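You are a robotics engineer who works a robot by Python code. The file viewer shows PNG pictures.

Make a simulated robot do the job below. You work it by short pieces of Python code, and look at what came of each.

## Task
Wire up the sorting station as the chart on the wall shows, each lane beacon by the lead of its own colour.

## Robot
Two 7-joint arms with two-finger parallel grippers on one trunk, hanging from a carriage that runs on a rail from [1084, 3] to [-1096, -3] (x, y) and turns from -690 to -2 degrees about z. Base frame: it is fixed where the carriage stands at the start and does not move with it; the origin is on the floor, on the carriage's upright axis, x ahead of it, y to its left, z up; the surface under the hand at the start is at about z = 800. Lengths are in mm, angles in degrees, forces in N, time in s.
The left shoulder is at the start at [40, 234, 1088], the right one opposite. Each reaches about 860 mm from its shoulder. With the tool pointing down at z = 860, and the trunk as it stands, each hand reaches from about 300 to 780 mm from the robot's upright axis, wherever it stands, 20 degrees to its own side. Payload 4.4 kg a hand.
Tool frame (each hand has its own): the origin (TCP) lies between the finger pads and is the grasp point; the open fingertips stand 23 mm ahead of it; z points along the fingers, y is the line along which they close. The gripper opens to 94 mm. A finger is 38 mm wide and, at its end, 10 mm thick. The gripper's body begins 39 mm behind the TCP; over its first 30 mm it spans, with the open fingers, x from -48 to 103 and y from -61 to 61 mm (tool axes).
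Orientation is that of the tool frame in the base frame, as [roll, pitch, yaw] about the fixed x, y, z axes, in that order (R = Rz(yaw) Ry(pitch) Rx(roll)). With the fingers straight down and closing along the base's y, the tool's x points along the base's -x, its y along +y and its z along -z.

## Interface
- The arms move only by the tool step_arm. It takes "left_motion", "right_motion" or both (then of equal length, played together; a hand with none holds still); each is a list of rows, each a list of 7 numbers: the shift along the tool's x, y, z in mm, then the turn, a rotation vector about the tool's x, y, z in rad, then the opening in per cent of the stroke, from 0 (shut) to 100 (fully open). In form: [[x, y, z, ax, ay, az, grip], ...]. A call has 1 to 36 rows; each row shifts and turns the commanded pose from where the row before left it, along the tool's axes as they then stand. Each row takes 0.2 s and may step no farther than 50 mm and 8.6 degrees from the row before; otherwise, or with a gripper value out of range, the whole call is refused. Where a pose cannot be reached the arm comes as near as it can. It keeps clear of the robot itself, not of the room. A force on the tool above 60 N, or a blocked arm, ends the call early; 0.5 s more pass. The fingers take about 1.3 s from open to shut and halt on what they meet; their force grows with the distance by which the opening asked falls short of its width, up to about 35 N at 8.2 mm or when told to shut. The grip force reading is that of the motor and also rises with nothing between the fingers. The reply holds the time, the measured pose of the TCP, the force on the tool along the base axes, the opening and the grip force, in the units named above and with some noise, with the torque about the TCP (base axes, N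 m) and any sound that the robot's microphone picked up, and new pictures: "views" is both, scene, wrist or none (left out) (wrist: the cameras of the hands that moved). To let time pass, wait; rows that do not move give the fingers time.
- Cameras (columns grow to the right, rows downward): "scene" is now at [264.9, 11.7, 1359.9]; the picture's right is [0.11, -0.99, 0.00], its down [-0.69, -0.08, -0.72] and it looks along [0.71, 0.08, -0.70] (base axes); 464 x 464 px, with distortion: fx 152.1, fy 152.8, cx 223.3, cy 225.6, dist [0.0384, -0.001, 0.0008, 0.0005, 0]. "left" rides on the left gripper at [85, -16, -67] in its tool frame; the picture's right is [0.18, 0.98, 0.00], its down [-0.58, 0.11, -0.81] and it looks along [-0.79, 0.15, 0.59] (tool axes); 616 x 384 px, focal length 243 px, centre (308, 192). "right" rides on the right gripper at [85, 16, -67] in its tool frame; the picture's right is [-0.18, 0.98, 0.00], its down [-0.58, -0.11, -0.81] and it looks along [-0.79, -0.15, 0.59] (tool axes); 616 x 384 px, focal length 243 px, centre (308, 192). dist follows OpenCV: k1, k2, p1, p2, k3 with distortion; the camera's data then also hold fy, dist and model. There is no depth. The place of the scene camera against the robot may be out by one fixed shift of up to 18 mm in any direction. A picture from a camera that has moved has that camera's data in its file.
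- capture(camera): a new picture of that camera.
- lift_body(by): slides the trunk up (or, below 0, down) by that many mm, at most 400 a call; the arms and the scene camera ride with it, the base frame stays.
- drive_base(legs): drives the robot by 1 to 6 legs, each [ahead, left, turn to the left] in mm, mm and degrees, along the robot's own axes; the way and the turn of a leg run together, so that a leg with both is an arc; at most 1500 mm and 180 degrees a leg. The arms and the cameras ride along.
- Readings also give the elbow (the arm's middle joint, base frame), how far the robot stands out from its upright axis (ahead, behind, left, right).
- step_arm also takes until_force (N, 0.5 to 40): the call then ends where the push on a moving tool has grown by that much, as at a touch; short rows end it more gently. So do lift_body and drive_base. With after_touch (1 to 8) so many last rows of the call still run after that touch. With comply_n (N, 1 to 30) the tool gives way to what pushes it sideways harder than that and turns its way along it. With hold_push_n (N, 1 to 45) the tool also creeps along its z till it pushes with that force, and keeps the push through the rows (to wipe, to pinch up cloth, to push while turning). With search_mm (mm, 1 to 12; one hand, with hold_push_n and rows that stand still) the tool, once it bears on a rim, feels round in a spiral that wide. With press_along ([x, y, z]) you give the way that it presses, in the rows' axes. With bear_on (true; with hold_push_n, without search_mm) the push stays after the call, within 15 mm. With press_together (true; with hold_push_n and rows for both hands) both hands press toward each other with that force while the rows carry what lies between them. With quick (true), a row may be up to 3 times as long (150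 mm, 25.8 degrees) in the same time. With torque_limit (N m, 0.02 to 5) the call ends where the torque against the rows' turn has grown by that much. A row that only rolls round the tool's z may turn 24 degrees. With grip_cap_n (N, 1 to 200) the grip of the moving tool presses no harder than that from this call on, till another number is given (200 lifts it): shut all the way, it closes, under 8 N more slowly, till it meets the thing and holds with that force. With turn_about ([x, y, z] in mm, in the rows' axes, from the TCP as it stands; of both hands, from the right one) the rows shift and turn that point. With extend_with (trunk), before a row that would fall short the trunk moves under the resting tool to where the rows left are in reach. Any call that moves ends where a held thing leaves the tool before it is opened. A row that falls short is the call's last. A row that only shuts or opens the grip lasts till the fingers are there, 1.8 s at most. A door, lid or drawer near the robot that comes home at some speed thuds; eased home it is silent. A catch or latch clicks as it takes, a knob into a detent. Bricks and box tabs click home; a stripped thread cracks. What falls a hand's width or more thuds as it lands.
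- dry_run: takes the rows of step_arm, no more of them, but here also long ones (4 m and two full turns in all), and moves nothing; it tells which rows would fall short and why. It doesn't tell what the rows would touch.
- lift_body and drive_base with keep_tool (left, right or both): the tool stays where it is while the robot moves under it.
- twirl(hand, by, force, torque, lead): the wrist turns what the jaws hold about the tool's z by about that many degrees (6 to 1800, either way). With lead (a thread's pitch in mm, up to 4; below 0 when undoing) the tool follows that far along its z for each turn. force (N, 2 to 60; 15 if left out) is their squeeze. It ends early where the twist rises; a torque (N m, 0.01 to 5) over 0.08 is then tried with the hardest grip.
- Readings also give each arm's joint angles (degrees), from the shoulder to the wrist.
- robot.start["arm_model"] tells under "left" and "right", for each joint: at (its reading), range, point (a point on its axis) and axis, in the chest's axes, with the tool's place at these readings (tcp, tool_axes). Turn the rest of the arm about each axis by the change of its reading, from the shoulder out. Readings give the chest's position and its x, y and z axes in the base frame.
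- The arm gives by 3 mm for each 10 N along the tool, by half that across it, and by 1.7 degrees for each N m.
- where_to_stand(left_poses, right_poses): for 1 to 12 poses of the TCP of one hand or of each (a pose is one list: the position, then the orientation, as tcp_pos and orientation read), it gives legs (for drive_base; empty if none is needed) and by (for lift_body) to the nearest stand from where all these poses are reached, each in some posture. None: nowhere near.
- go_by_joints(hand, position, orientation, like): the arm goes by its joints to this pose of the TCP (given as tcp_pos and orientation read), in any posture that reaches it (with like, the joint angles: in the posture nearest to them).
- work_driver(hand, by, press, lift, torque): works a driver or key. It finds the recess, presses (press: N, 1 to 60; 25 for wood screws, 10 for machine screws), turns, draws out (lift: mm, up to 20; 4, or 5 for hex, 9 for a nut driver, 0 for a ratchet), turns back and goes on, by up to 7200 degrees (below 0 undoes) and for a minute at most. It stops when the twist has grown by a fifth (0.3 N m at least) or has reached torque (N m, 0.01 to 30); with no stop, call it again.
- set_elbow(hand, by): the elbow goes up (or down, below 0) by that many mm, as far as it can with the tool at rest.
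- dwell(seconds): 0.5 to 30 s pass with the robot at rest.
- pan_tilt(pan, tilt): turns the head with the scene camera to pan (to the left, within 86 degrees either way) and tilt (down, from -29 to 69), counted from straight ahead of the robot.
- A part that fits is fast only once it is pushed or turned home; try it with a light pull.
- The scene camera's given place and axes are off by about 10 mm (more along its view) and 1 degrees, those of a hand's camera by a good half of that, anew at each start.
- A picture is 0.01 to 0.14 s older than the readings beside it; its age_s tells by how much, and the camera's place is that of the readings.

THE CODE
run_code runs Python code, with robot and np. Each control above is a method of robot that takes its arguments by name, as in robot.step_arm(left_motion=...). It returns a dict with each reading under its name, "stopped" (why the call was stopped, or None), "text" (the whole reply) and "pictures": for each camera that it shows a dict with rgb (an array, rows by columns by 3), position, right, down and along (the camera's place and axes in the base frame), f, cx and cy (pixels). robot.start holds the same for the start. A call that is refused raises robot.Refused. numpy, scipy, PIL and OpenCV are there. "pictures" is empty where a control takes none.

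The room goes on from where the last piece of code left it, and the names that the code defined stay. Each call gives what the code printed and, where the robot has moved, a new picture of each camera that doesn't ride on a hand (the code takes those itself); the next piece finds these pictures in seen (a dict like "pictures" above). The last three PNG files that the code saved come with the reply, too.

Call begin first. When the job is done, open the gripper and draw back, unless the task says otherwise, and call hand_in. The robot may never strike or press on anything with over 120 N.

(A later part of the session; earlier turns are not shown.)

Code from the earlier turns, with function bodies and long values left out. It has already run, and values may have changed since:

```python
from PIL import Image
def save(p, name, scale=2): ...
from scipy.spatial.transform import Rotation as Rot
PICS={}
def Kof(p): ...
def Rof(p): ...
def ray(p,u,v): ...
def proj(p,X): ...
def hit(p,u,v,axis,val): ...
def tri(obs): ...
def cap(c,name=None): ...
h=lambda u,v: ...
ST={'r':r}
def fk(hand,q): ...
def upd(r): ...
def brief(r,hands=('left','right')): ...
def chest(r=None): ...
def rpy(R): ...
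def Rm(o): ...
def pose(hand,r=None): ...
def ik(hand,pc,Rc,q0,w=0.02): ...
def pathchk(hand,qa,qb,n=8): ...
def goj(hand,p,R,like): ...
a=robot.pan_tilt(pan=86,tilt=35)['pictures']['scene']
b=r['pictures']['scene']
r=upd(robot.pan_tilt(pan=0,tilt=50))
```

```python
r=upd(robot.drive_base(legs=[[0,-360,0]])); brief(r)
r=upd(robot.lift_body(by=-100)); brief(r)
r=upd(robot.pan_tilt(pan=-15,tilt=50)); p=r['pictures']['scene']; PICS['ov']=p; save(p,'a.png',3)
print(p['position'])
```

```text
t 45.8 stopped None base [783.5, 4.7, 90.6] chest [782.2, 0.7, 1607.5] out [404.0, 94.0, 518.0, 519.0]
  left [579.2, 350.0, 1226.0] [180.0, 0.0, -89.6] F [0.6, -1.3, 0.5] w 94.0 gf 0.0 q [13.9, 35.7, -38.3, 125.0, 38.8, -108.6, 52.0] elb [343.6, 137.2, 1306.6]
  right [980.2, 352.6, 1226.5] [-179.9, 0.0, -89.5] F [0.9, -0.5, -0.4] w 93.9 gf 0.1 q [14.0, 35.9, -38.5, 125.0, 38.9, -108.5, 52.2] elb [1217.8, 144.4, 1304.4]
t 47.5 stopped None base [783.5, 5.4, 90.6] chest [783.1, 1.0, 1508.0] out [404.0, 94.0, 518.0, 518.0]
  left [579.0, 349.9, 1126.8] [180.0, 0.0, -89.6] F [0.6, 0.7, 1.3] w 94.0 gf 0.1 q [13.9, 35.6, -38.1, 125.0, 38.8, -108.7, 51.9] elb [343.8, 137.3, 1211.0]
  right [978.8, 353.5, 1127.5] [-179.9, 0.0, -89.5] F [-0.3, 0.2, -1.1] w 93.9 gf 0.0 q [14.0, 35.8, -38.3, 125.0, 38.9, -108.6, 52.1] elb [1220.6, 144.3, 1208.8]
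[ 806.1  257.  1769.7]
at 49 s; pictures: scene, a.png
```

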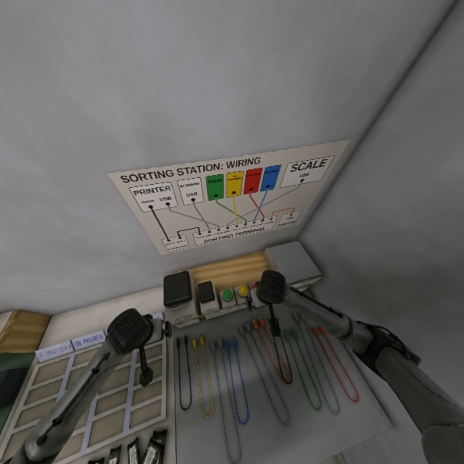

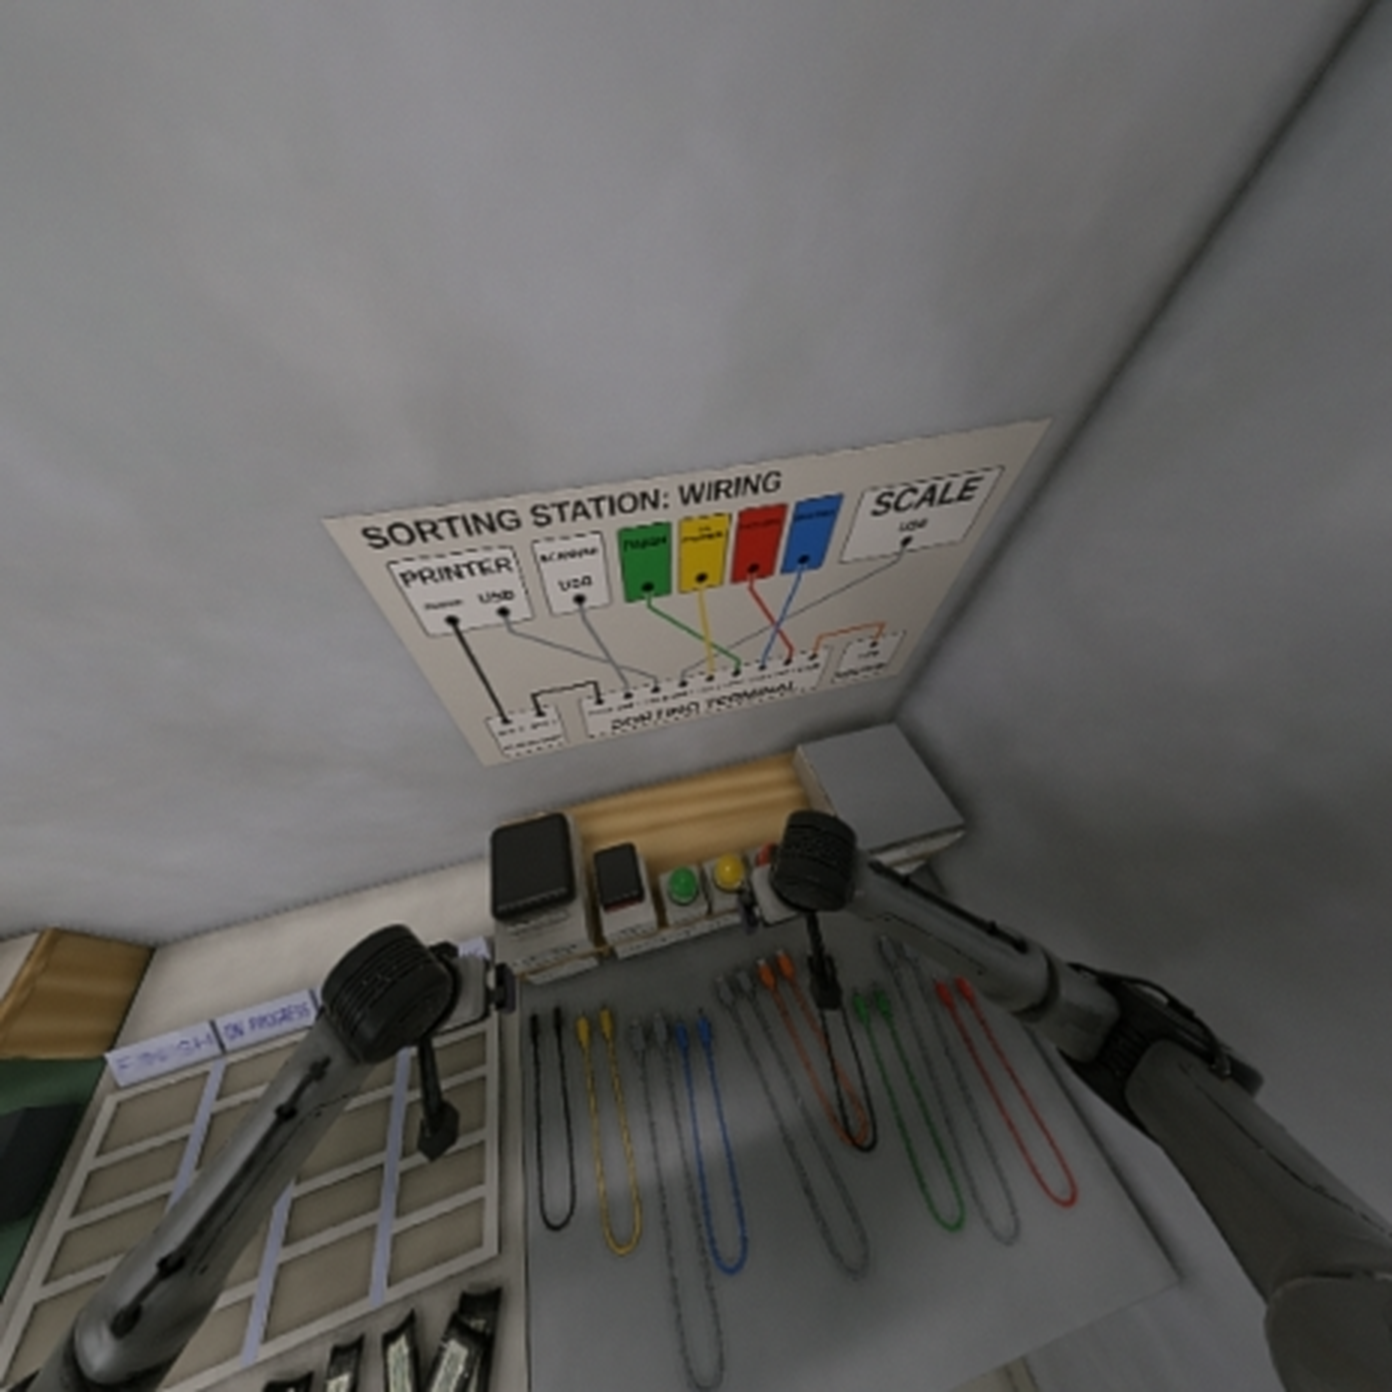

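```python
GR={'left':100.,'right':100.}
def TB(a,yaw=0,roll=0):
    # camera behind; fingers tilted by a toward +y
    a=np.radians(a); z=np.array([0,np.sin(a),-np.cos(a)]); x=np.array([0,-np.cos(a),-np.sin(a)])
    return Rot.from_euler('z',yaw,degrees=True).as_matrix()@Rot.from_euler('y',roll,degrees=True).as_matrix()@np.array([x,np.cross(z,x),z]).T
def TT(a,yaw=0,roll=0):
    # camera on top
    return TB(a,yaw,roll)@np.diag([-1,-1,1.])
def mkrows(p0,R0,wps,grip,step=30,astep=7,n=None):
    rows=[]
    for p1,R1 in wps:
        p1=np.array(p1,float)
        rv=Rot.from_matrix(R0.T@R1).as_rotvec()
        k=n or max(1,int(np.ceil(max(np.linalg.norm(p1-p0)/step,np.degrees(np.linalg.norm(rv))/astep))))
        for i in range(k):
            Rk=R0@Rot.from_rotvec(rv*i/k).as_matrix()
            rows.append([float(v) for v in np.r_[Rk.T@(p1-p0)/k,rv/k,grip]])
        p0,R0=p1,R1
    return rows
def step(hand,rows,**kw):
    r=None
    for i in range(0,len(rows),36):
        r=upd(robot.step_arm(**{hand+'_motion':rows[i:i+36]},views='none',**kw))
        if r['stopped']: print('STOPPED',r['stopped']); break
    return r
def mv(hand,p,R=None,grip=None,step_=30,astep=7,via=(),**kw):
    p0,R0=pose(hand)
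    if R is None: R=R0
    if grip is not None: GR[hand]=grip
    rows=mkrows(p0,R0,list(via)+[(p,R)],GR[hand],step_,astep)
    r=step(hand,rows,**kw)
    e=np.linalg.norm(pose(hand)[0]-np.array(p)); ea=np.degrees(Rot.from_matrix(pose(hand)[1].T@R).magnitude())
    if (e>3 or ea>1.5): print('MISS',hand,round(e,1),round(ea,1))
    return r
def dry(hand,wps):
    p0,R0=pose(hand); rows=mkrows(p0,R0,wps,GR[hand],60,15)
    return robot.dry_run(**{hand+'_motion':rows})['text']
def view(p,name,scale=2,rot=None,box=None):
    im=Image.fromarray(p['rgb'])
    if box: im=im.crop(box)
    im=im.resize((int(im.width*scale),int(im.height*scale)),Image.BICUBIC)
    if rot: im=im.rotate(rot,expand=True)
    im.save(name)
print(dry('right',[([950,430,1350],TB(35))]))
r=mv('right',[950,430,1350],TB(35)); brief(r,['right'])
p=cap('right','chart1'); view(p,'a.png',2,180)
```

```text
every row is in reach
t 51.0 stopped None base [783.5, 5.4, 90.6] chest [783.1, 1.0, 1507.5] out [455.0, 94.0, 518.0, 557.0]
  right [951.4, 429.4, 1349.5] [180.0, 35.1, -90.2] F [0.0, -0.2, 0.0] w 93.9 gf 0.0 q [59.7, 44.8, -61.7, 140.2, 43.9, -105.5, 77.7] elb [1259.4, 300.4, 1374.0]
at 51 s; pictures: scene, a.png
```

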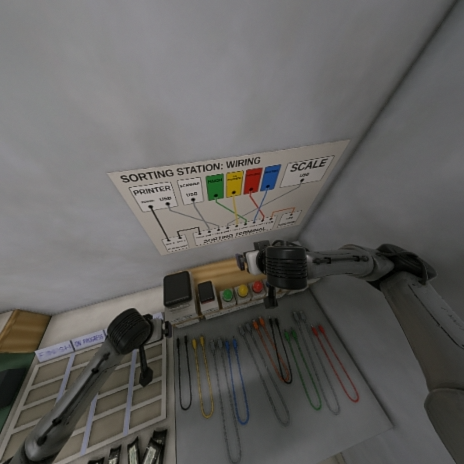

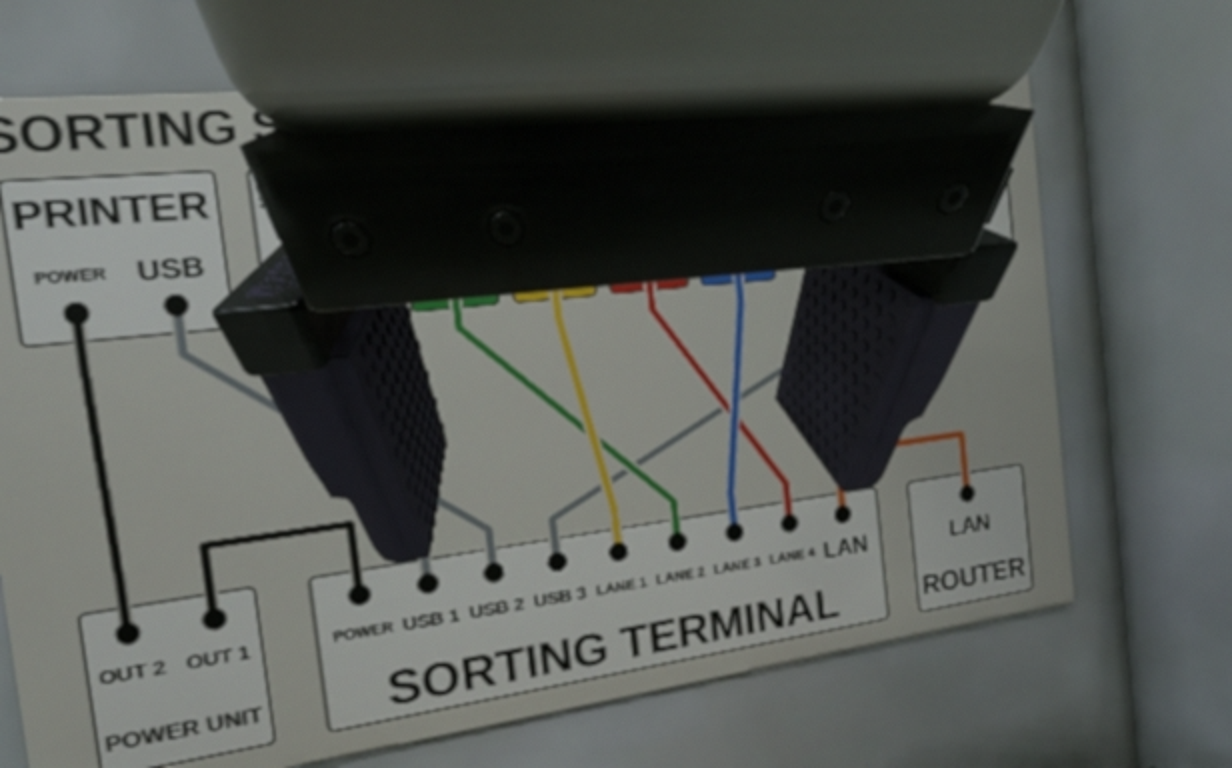

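```python
r=upd(robot.drive_base(legs=[[0,130,0]])); brief(r)
r=mv('right',[820,400,1400],TB(40)); brief(r,['right'])
p=cap('right','chart2'); view(p,'a.png',2,180)
def hr(u,v,s=2): # pixel of a 180-rotated, scaled hand picture
    return 615-((u+.5)/s-.5), 383-((v+.5)/s-.5)
print(hit(PICS['chart1'],*hr(1108,400),1,650),hit(PICS['chart1'],*hr(1137,750),1,650))
```

```text
t 52.5 stopped None base [654.1, 2.0, 90.5] chest [654.3, 1.2, 1507.4] out [456.0, 94.0, 518.0, 557.0]
  left [452.6, 350.7, 1125.9] [180.0, 0.0, -89.6] F [0.9, 0.3, -0.3] w 94.0 gf 0.0 q [13.8, 35.6, -38.2, 125.0, 38.7, -108.7, 51.9] elb [217.1, 136.8, 1207.7]
  right [823.2, 429.2, 1348.2] [179.9, 34.9, -90.3] F [-0.6, -0.1, 0.6] w 93.9 gf 0.0 q [59.7, 44.8, -61.6, 140.0, 44.1, -105.4, 77.6] elb [1129.3, 299.0, 1376.6]
MISS right 27.2 2.3
t 53.3 stopped None base [650.8, 4.3, 90.3] chest [653.9, 2.2, 1508.9] out [442.0, 94.0, 518.0, 558.0]
  right [821.3, 415.7, 1377.8] [-179.7, 37.7, -90.1] F [-0.7, -0.4, 0.8] w 93.9 gf 0.1 q [66.4, 45.2, -64.9, 143.8, 46.7, -107.1, 82.6] elb [1134.1, 309.8, 1407.5]
[1385.6  650.  1287.4] [1387.   650.   994.7]
at 53 s; pictures: scene, a.png
```

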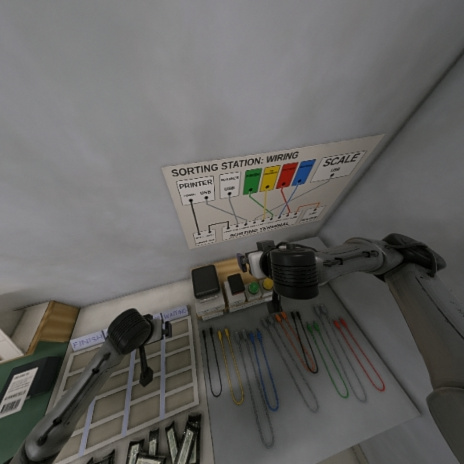

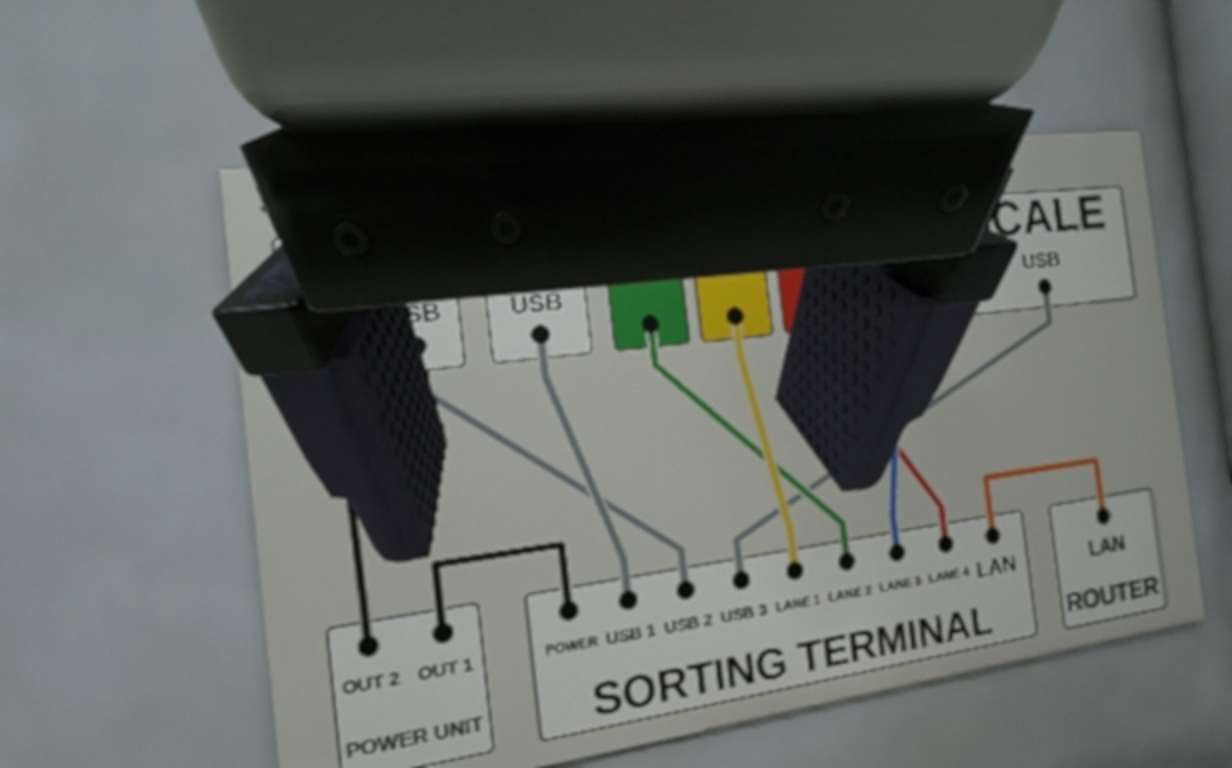

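```python
r=mv('right',[780,290,1100],TB(20),via=[([800,340,1200],TB(20))]); brief(r,['right'])
r=upd(robot.lift_body(by=-80))
r=mv('right',[720,300,960],TB(20)); brief(r,['right'])
p=cap('right','s1'); view(p,'a.png',2,180)
r=mv('right',[900,300,960],TB(20)); brief(r,['right'])
p=cap('right','s2'); view(p,'b.png',2,180)
```

```text
MISS right 288.0 15.8
t 53.9 stopped None base [650.8, 4.3, 90.3] chest [653.8, 2.1, 1508.9] out [436.0, 94.0, 518.0, 560.0]
  right [818.7, 409.8, 1359.0] [179.8, 35.8, -90.4] F [0.0, 0.9, -0.3] w 93.9 gf 0.1 q [67.9, 46.3, -70.1, 143.8, 46.9, -104.1, 85.5] elb [1133.6, 311.0, 1413.9]
t 58.3 stopped None base [650.8, 4.3, 90.3] chest [653.4, 2.1, 1427.7] out [404.0, 94.0, 517.0, 458.0]
  right [721.1, 301.2, 958.7] [180.0, 19.9, -89.8] F [0.2, -0.1, -0.7] w 93.9 gf 0.1 q [38.0, 29.6, -96.1, 119.1, 14.9, -88.1, 95.2] elb [1043.5, 248.1, 1157.4]
t 60.0 stopped None base [650.8, 4.3, 90.3] chest [653.1, 2.2, 1426.9] out [404.0, 94.0, 518.0, 606.0]
  right [899.1, 300.0, 961.2] [179.9, 19.9, -89.8] F [0.7, -0.3, -1.4] w 93.9 gf 0.1 q [38.6, 58.5, -97.3, 126.5, 13.4, -67.5, 88.9] elb [1192.5, 182.3, 1252.1]
at 60 s; pictures: scene, a.png, b.png
```

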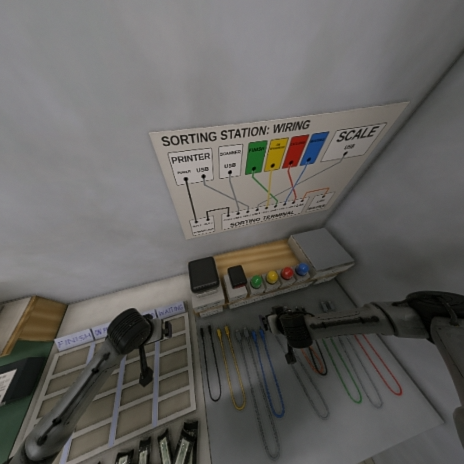

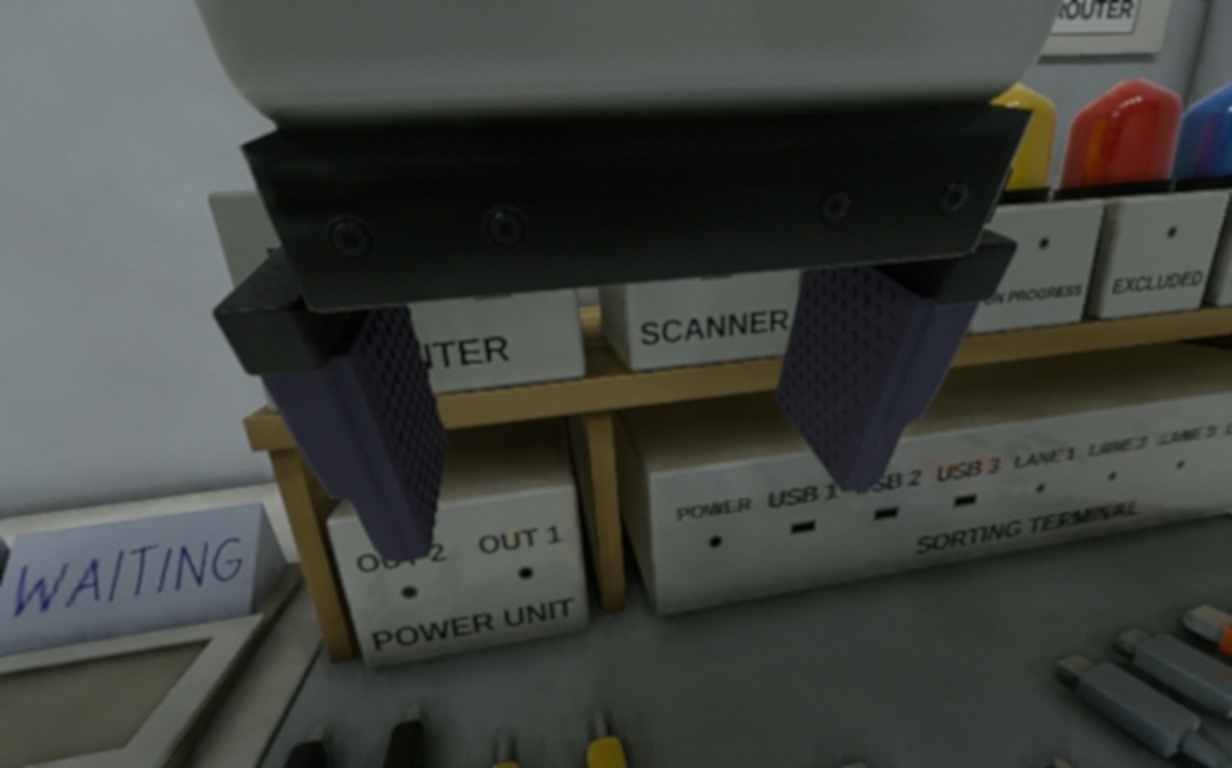

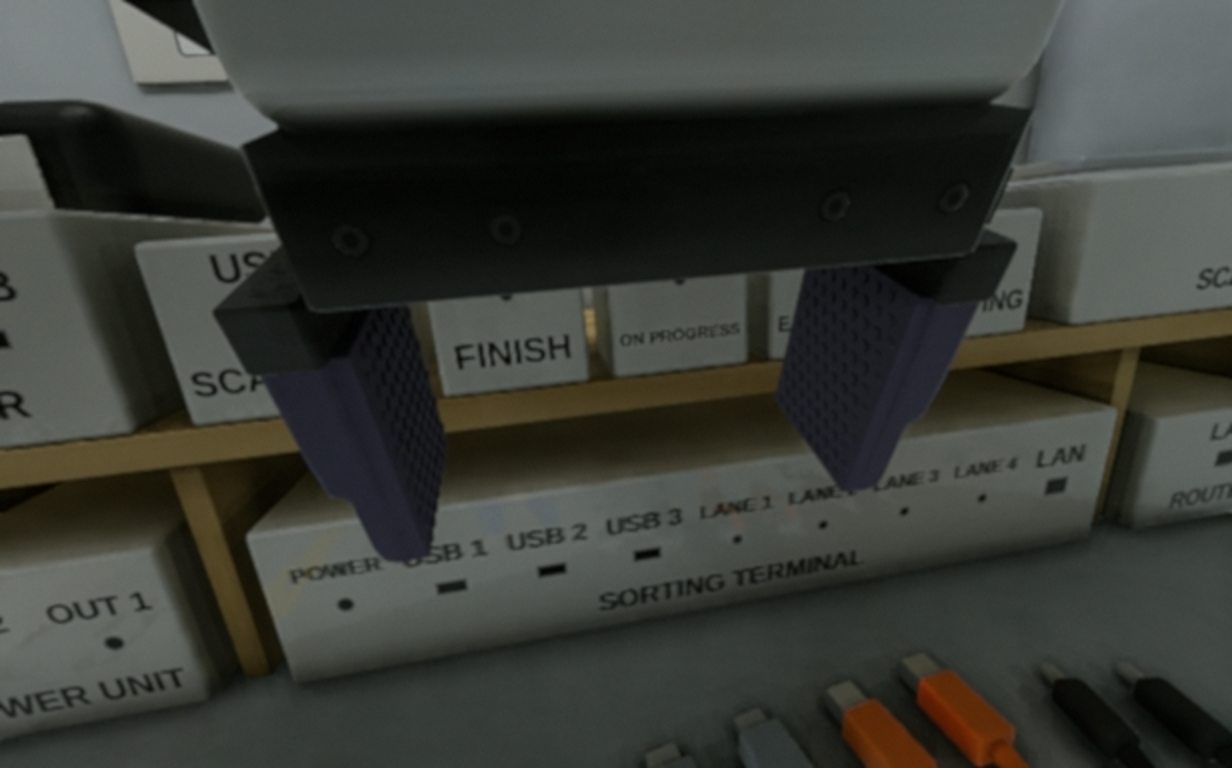

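```python
class Miss(Exception): pass
def mv(hand,p,R=None,grip=None,step_=30,astep=7,via=(),soft=False,**kw):
    p0,R0=pose(hand)
    if R is None: R=R0
    if grip is not None: GR[hand]=grip
    rows=mkrows(p0,R0,list(via)+[(p,R)],GR[hand],step_,astep)
    r=step(hand,rows,**kw)
    e=np.linalg.norm(pose(hand)[0]-np.array(p)); ea=np.degrees(Rot.from_matrix(pose(hand)[1].T@R).magnitude())
    if not soft and (e>5 or ea>2.5 or r['stopped']):
        print(r['text']); raise Miss(f'{hand} {e:.1f} mm {ea:.1f} deg')
    return r
def shot(hand,n=3):
    ps=[];rs=[];ims=[]
    for i in range(n):
        r=upd(robot.capture(camera=hand)); p=r['pictures'][hand]; ims.append(p['rgb'].astype(float)); ps.append(p)
        rs.append(r)
    q=dict(ps[-1]); q['rgb']=np.clip(np.mean(ims,0)+.5,0,255).astype(np.uint8)
    for k in ('position','right','down','along'): q[k]=np.mean([p[k] for p in ps],0)
    q['hand']=hand; q['all']=[p['position'] for p in ps]
    return q
p=shot('right',5); print(np.array(p['all'])); print(robot.capture(camera='right').keys()); print(robot.capture(camera='right')['text'])
```

```text
[[882.3 196.5 994.7]
 [882.3 196.5 994.7]
 [882.3 196.5 994.7]
 [882.3 196.5 994.7]
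 [882.3 196.5 994.7]]
dict_keys(['stopped', 'text', 'taken', 'pictures'])
taken
at 60 s; pictures: none, as the robot has not moved
```

```python
np.set_printoptions(precision=2, suppress=True, linewidth=160)
ims=[]
for i in range(8):
    r=upd(robot.dwell(seconds=0.5)); p=cap('right'); ims.append(p['rgb'].astype(float))
    t,R=pose('right')
    print(t,r['right_orientation'],p['position'],R.T@(p['position']-t),np.round(R.T@p['along'],4).tolist(), r['right_joint angles'],r['right_force'])
print(np.std(ims,0).mean())
a1=cap('right')['rgb'].astype(float);a2=cap('right')['rgb'].astype(float);print(np.abs(a1-a2).mean())
```

```text
[899.2 299.8 960.9] [180.0, 19.9, -89.8] [882.3 196.3 994.5] [ 85.83  17.26 -66.8 ] [-0.7933, -0.1481, 0.5905] [38.6, 58.5, -97.3, 126.5, 13.4, -67.6, 89.0] [-0.2, 0.4, -0.1]
[899.2 299.8 961. ] [180.0, 19.9, -89.8] [882.3 196.3 994.5] [ 85.86  17.26 -66.71] [-0.7933, -0.1482, 0.5905] [38.6, 58.4, -97.3, 126.5, 13.4, -67.6, 89.0] [1.0, 0.5, -0.4]
[899.1 299.8 961. ] [180.0, 19.9, -89.8] [882.2 196.3 994.5] [ 85.86  17.26 -66.71] [-0.7933, -0.1482, 0.5905] [38.6, 58.4, -97.3, 126.5, 13.4, -67.6, 89.0] [-0.7, 0.1, -0.8]
[899.2 299.8 961. ] [180.0, 19.9, -89.8] [882.3 196.3 994.5] [ 85.86  17.26 -66.71] [-0.7933, -0.1482, 0.5905] [38.6, 58.4, -97.3, 126.5, 13.4, -67.6, 89.0] [0.4, -0.2, 1.1]
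[899.2 299.8 961. ] [180.0, 19.9, -89.8] [882.3 196.3 994.5] [ 85.86  17.26 -66.71] [-0.7933, -0.1482, 0.5905] [38.6, 58.4, -97.3, 126.5, 13.4, -67.6, 89.0] [-0.2, 0.2, 0.3]
[899.2 299.8 961. ] [180.0, 19.9, -89.8] [882.3 196.3 994.5] [ 85.86  17.26 -66.71] [-0.7933, -0.1482, 0.5905] [38.6, 58.4, -97.3, 126.5, 13.4, -67.6, 89.0] [-0.6, 0.0, -0.3]
[899.2 299.8 961. ] [180.0, 19.9, -89.8] [882.3 196.3 994.5] [ 85.86  17.26 -66.71] [-0.7933, -0.1482, 0.5905] [38.6, 58.4, -97.3, 126.5, 13.4, -67.6, 89.0] [0.4, 0.0, -0.8]
[899.2 299.8 961. ] [180.0, 19.9, -89.8] [882.3 196.3 994.5] [ 85.86  17.26 -66.71] [-0.7933, -0.1482, 0.5905] [38.6, 58.4, -97.3, 126.5, 13.4, -67.6, 89.0] [-0.8, -1.2, 0.1]
3.2416038524469624
3.232140038780664
at 64 s; pictures: scene
```

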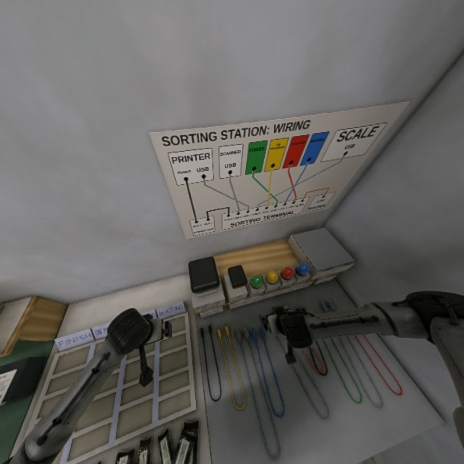

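```python
SV=[]
def sv(hand,p,R):
    mv(hand,p,R); upd(robot.dwell(seconds=0.5)); q=shot(hand,4); q['tcp'],q['Rt']=pose(hand); q['cmd']=(np.array(p,float),R); SV.append(q); return q
def sheet(ps,name,cols=3,scale=1,rot=True):
    ims=[p['rgb'][::-1,::-1] if rot else p['rgb'] for p in ps]
    while len(ims)%cols: ims.append(np.zeros_like(ims[0]))
    im=np.vstack([np.hstack(ims[i:i+cols]) for i in range(0,len(ims),cols)])
    Image.fromarray(im).resize((int(im.shape[1]*scale),int(im.shape[0]*scale)),Image.BICUBIC).save(name)
for x,y,z,a_,yw in [(900,320,930,0,0),(1050,320,930,0,0),(1200,320,930,0,0),(1230,320,1020,20,0),(1080,320,1020,20,0),(930,320,1020,20,0),(790,320,1020,20,0),(660,320,1020,20,0),(660,320,930,0,0),(780,320,930,0,0)]:
    sv('right',[x,y,z],TB(a_,yw)); print(ST['r']['right_joint angles'],ST['r']['right_elbow'],ST['r']['stands out'])
sheet(SV[:4],'a.png',2,1.3);sheet(SV[4:8],'b.png',2,1.3);sheet(SV[8:10],'c.png',2,1.3)
```

```text
[45.7, 53.3, -98.3, 114.3, 43.4, -64.8, 74.7] [1170.0, 225.0, 1248.5] [404.0, 94.0, 517.0, 588.0]
[46.7, 69.5, -99.0, 108.1, 53.2, -50.6, 54.1] [1228.1, 156.7, 1314.4] [404.0, 94.0, 517.0, 647.0]
[49.1, 78.0, -101.8, 91.7, 75.2, -39.1, 22.3] [1246.9, 124.8, 1348.2] [404.0, 94.0, 517.0, 657.0]
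[49.3, 93.4, -98.0, 103.8, 65.5, -24.1, 26.6] [1263.0, 53.2, 1414.0] [404.0, 94.0, 517.0, 677.0]
[47.5, 85.7, -96.8, 124.1, 31.6, -42.7, 66.7] [1258.6, 89.5, 1382.4] [404.0, 94.0, 517.0, 676.0]
[48.8, 66.3, -98.9, 133.0, 22.5, -66.8, 85.0] [1215.9, 175.0, 1302.5] [404.0, 94.0, 517.0, 634.0]
[47.1, 41.7, -97.3, 130.7, 21.9, -87.3, 94.8] [1115.4, 264.4, 1220.6] [404.0, 94.0, 517.0, 530.0]
[45.7, 20.0, -95.1, 119.6, 24.4, -97.1, 98.6] [986.8, 304.2, 1172.8] [404.0, 94.0, 517.0, 394.0]
[41.9, 19.1, -92.9, 102.0, 41.2, -82.4, 87.9] [978.9, 289.1, 1155.1] [404.0, 94.0, 517.0, 386.0]
[41.9, 36.7, -92.8, 111.6, 41.4, -77.1, 82.3] [1085.3, 256.9, 1187.5] [404.0, 94.0, 517.0, 499.0]
at 84 s; pictures: scene, a.png, b.png, c.png
```

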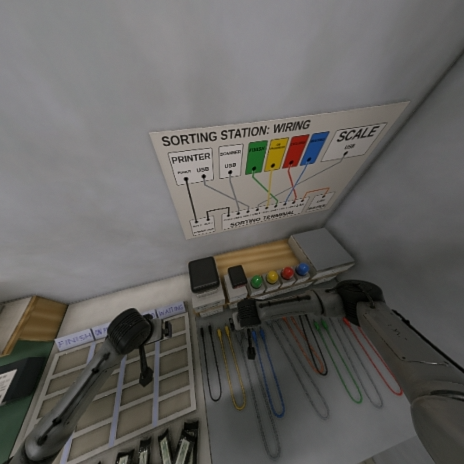

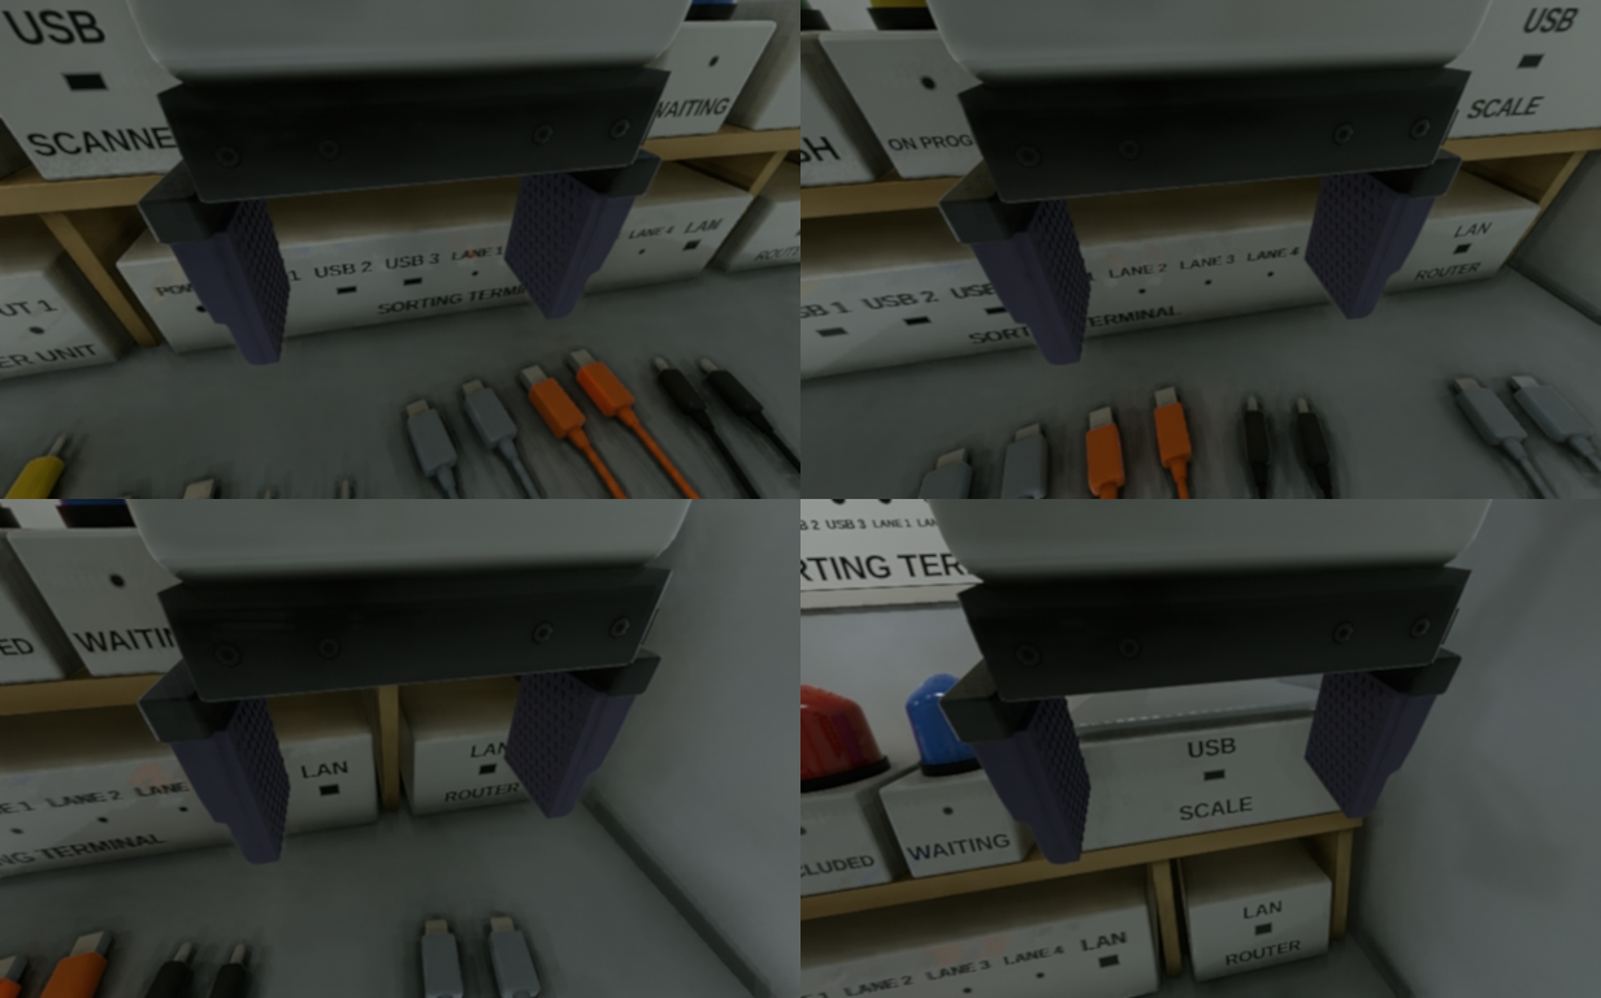

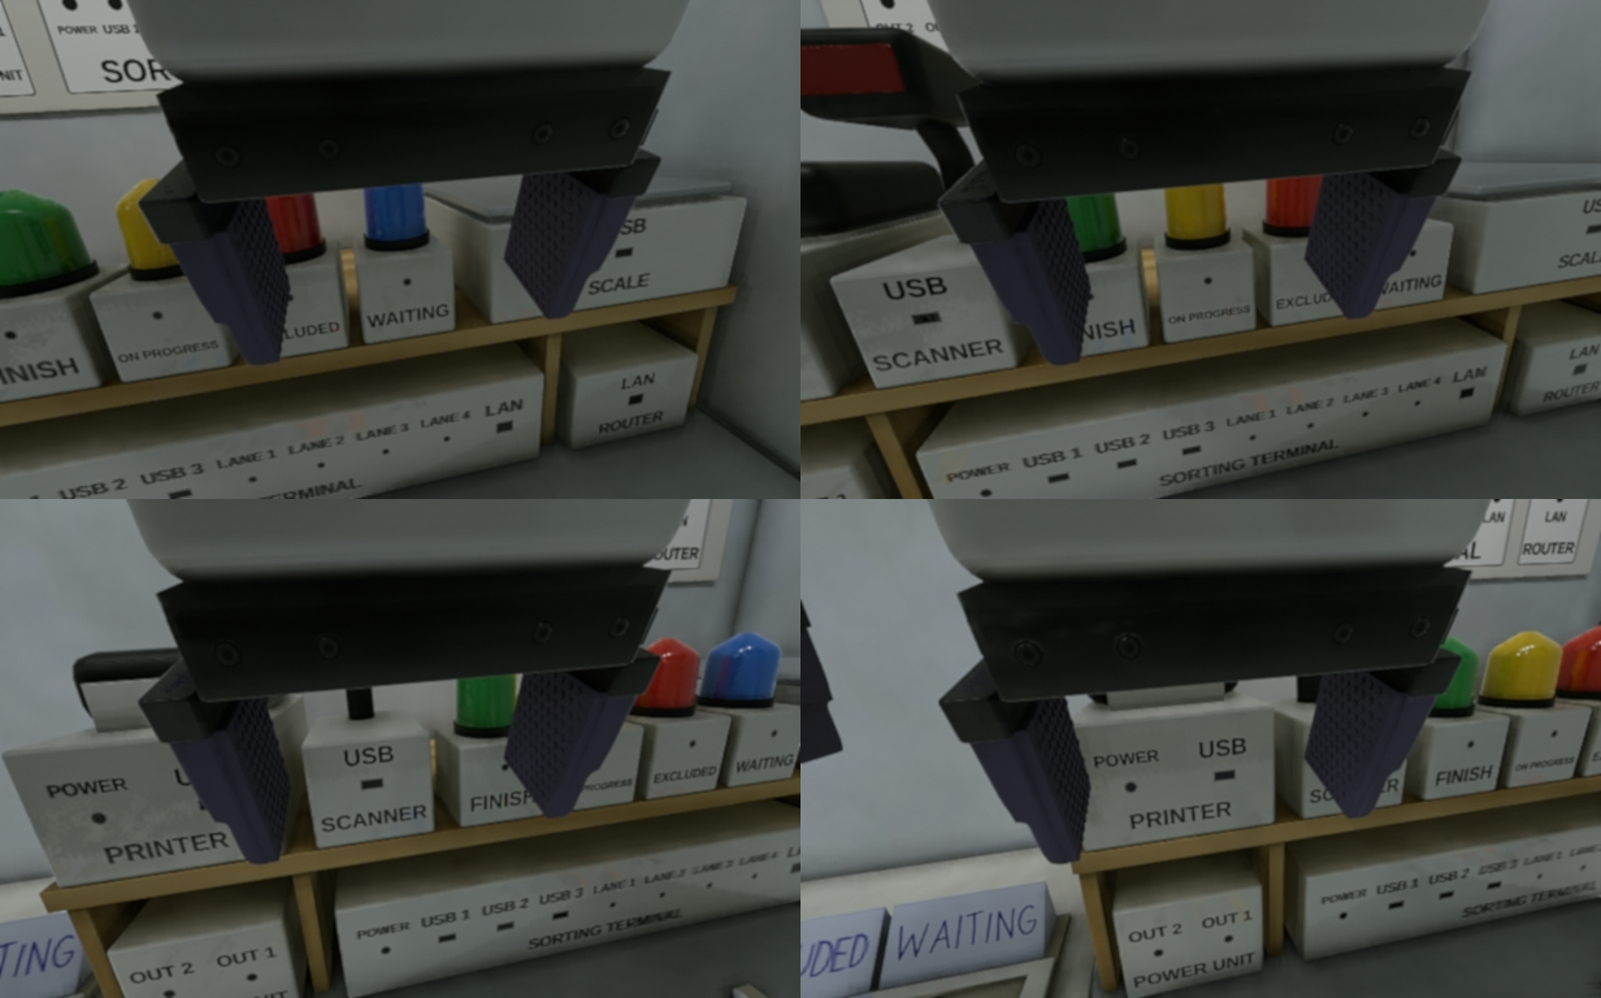

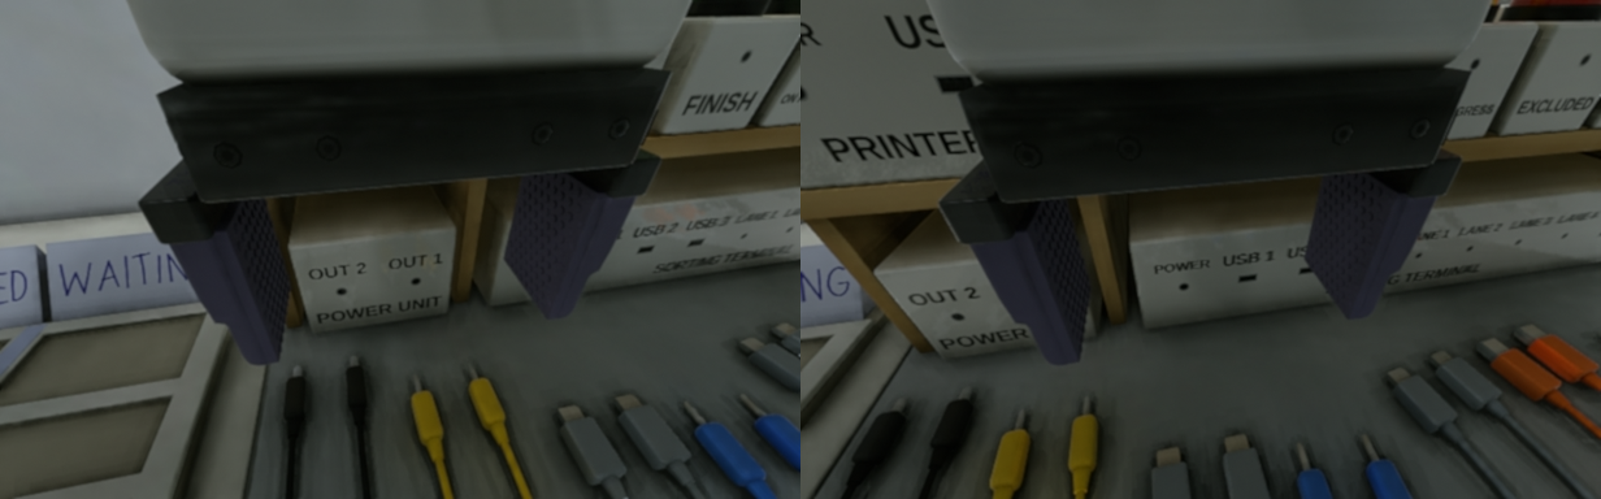

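```python
def hs(u,v,cell,s=1.3):
    u=(u+.5)/s-.5-616*(cell%2); v=(v+.5)/s-.5-384*(cell//2); return 615-u,383-v
O={
'OUT2':[(8,342,292,0),(9,958,317,1),(7,1158,953,3)],
'OUT1':[(8,415,281,0),(7,1229,938,3),(6,252,977,2),(0,36,330,0)],
'TPOW':[(9,1184,287,1),(6,386,950,2),(7,1343,915,3)],
'USB1':[(9,1247,278,1),(6,447,938,2),(1,832,332,1),(5,1058,478,1)],
'USB2':[(0,346,290,0),(6,505,927,2),(1,916,321,1)],
'USB3':[(0,413,281,0),(6,560,915,2),(4,180,494,0)],
'L1':[(0,475,273,0),(4,253,479,0),(5,1253,437,1)],
'L2':[(1,1142,291,1),(4,321,465,0),(2,103,820,2)],
'L3':[(1,1208,282,1),(4,386,451,0),(2,183,809,2)],
'L4':[(1,1270,274,1),(4,447,439,0),(3,1040,975,3),(0,642,251,0)],
'LAN':[(2,329,790,2),(4,505,427,0),(3,1109,960,3),(0,692,245,0)],
'ROUT':[(2,487,769,2),(4,636,399,0),(3,1263,929,3),(1,1463,248,1)],
'PPOW':[(6,99,818,2),(7,1131,787,3)],
'PUSB':[(7,1224,775,3),(6,213,803,2)],
'SCAN':[(6,372,784,2),(5,926,318,1),(0,84,82,0)],
'GRN':[(4,10,335,0),(7,1471,744,3),(8,746,56,0)],
'YEL':[(4,157,315,0),(5,1208,281,1),(1,928,83,1)],
'RED':[(2,117,581,2),(6,692,743,2)],
'BLU':[(4,407,282,0),(3,948,811,3),(0,714,62,0)],
'SCAL':[(4,624,252,0),(3,1214,775,3),(1,1530,61,1)]}
S={}
for k,o in O.items():
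    S[k],res=tri([(SV[i],*hs(u,v,c_)) for i,u,v,c_ in o]); print(k,S[k],res)
```

```text
OUT2 [630.32 403.87 838.83] [0.5, 0.4, 0.2]
OUT1 [684.74 403.95 839.44] [0.8, 0.9, 0.4, 0.3]
TPOW [780.54 400.9  842.8 ] [0.2, 0.4, 0.2]
USB1 [828.8  404.39 839.34] [0.9, 0.9, 0.8, 0.8]
USB2 [876.26 403.04 840.09] [1.4, 0.9, 0.6]
USB3 [925.54 405.01 839.45] [1.3, 1.5, 0.8]
L1 [973.89 406.63 838.61] [0.6, 0.2, 0.5]
L2 [1021.15  403.5   840.09] [0.9, 1.7, 1.4]
L3 [1069.16  402.93  841.26] [1.1, 1.9, 1.3]
L4 [1117.74  404.69  841.04] [1.6, 1.2, 0.6, 0.9]
LAN [1165.16  402.94  842.49] [2.4, 1.2, 1.5, 0.8]
ROUT [1281.89  400.88  844.81] [2.0, 1.7, 0.9, 0.6]
PPOW [626.62 404.19 974.73] [0.5, 0.5]
PUSB [686.83 404.42 975.21] [0.4, 0.4]
SCAN [781.42 404.25 974.91] [0.4, 1.1, 1.0]
GRN [875.12 403.71 976.79] [1.1, 0.4, 1.3]
YEL [945.91 404.94 975.15] [1.0, 0.6, 1.5]
RED [1071.62  440.58  965.43] [3.8, 3.8]
BLU [1094.98  405.09  976.05] [0.2, 0.9, 1.0]
SCAL [1251.21  402.5   977.88] [1.4, 0.7, 1.1]
at 84 s; pictures: none, as the robot has not moved
```

```python
S['RED']=np.array([1020,404,976.])
for x,y,z,a_,yw in [(760,310,900,15,25),(880,320,890,20,-25),(960,330,885,15,25),(1050,330,885,20,0),(1100,320,890,15,-25),(1220,330,885,20,20),(1260,335,885,20,0),(1200,320,1010,25,25),(1030,335,1010,20,0),(980,320,1010,25,-25),(860,330,1010,20,25),(720,330,1010,20,0),(680,330,885,20,0),(850,335,880,20,0)]:
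    sv('right',[x,y,z],TB(a_,yw))
HE={'right':(np.array([85.8,17.2,-66.8]),None)}
q=SV[0]; HE['right']=(np.mean([q['Rt'].T@(q['position']-q['tcp']) for q in SV],0), Rot.from_matrix([q['Rt'].T@Rof(q) for q in SV]).mean().as_matrix())
print(HE['right'], np.std([q['Rt'].T@(q['position']-q['tcp']) for q in SV],0))
for q in SV: print(q['tcp']-q['cmd'][0], np.degrees(Rot.from_matrix(q['Rt']@q['cmd'][1].T).as_rotvec()))
```

```text
(array([ 84.46,  17.35, -67.12]), array([[-0.18, -0.58, -0.79],
       [ 0.98, -0.11, -0.15],
       [ 0.  , -0.81,  0.59]])) [0.92 0.95 0.72]
[ 1.8 -0.6 -0.8] [ 0.4 -0.2 -0.1]
[-2.5  0.8 -0.3] [-0.  -0.2 -0.1]
[ 0.3 -0.1 -0.6] [-0.  -0.2 -0.1]
[ 2.7 -0.8 -0.8] [-0.4   0.28  0.  ]
[-1.6  0.6  1.4] [-0.    0.19  0.07]
[ 1.7  0.2 -0.2] [-0.    0.19  0.07]
[-0.6 -0.3 -0.7] [ 0.4  -0.19  0.13]
[ 0.8 -0.6 -0.8] [-0.2  -0.38 -0.04]
[-0.7 -0.3  0.2] [ 0.1  0.4 -0.1]
[-1.9  0.1  1.2] [-0.  -0.  -0.1]
[ 0.3 -0.6 -0.6] [-0.04  0.09  0.13]
[1.1 1.6 0.1] [ 0.01 -0.21  0.03]
[-0.3 -1.3  1.2] [ 0.06  0.35 -0.02]
[-0.3  1.  -1.8] [ 0.   -0.28  0.2 ]
[ 0.4 -0.9  0.3] [-0.09  0.04  0.  ]
[-0.8  1.4  1.8] [-0.06 -0.12 -0.33]
[ 1.3 -0.7 -0.8] [-0.1   0.09  0.43]
[-0.7  0.9  0.4] [ 0.22  0.   -0.04]
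[ 1.2  1.3 -0.8] [-0.2  0.  -0.4]
[-1.5 -2.4  0.5] [ 0.14 -0.17 -0.14]
[-0.2  1.1  0. ] [ 0.09  0.04 -0.  ]
[ 0.6 -1.   0.1] [ 0.   -0.09  0.47]
[-0.2 -1.5 -0.2] [-0.1   0.28 -0.1 ]
[-0.7  0.2  0.7] [-0.1  -0.09 -0.03]
at 112 s; pictures: scene
```

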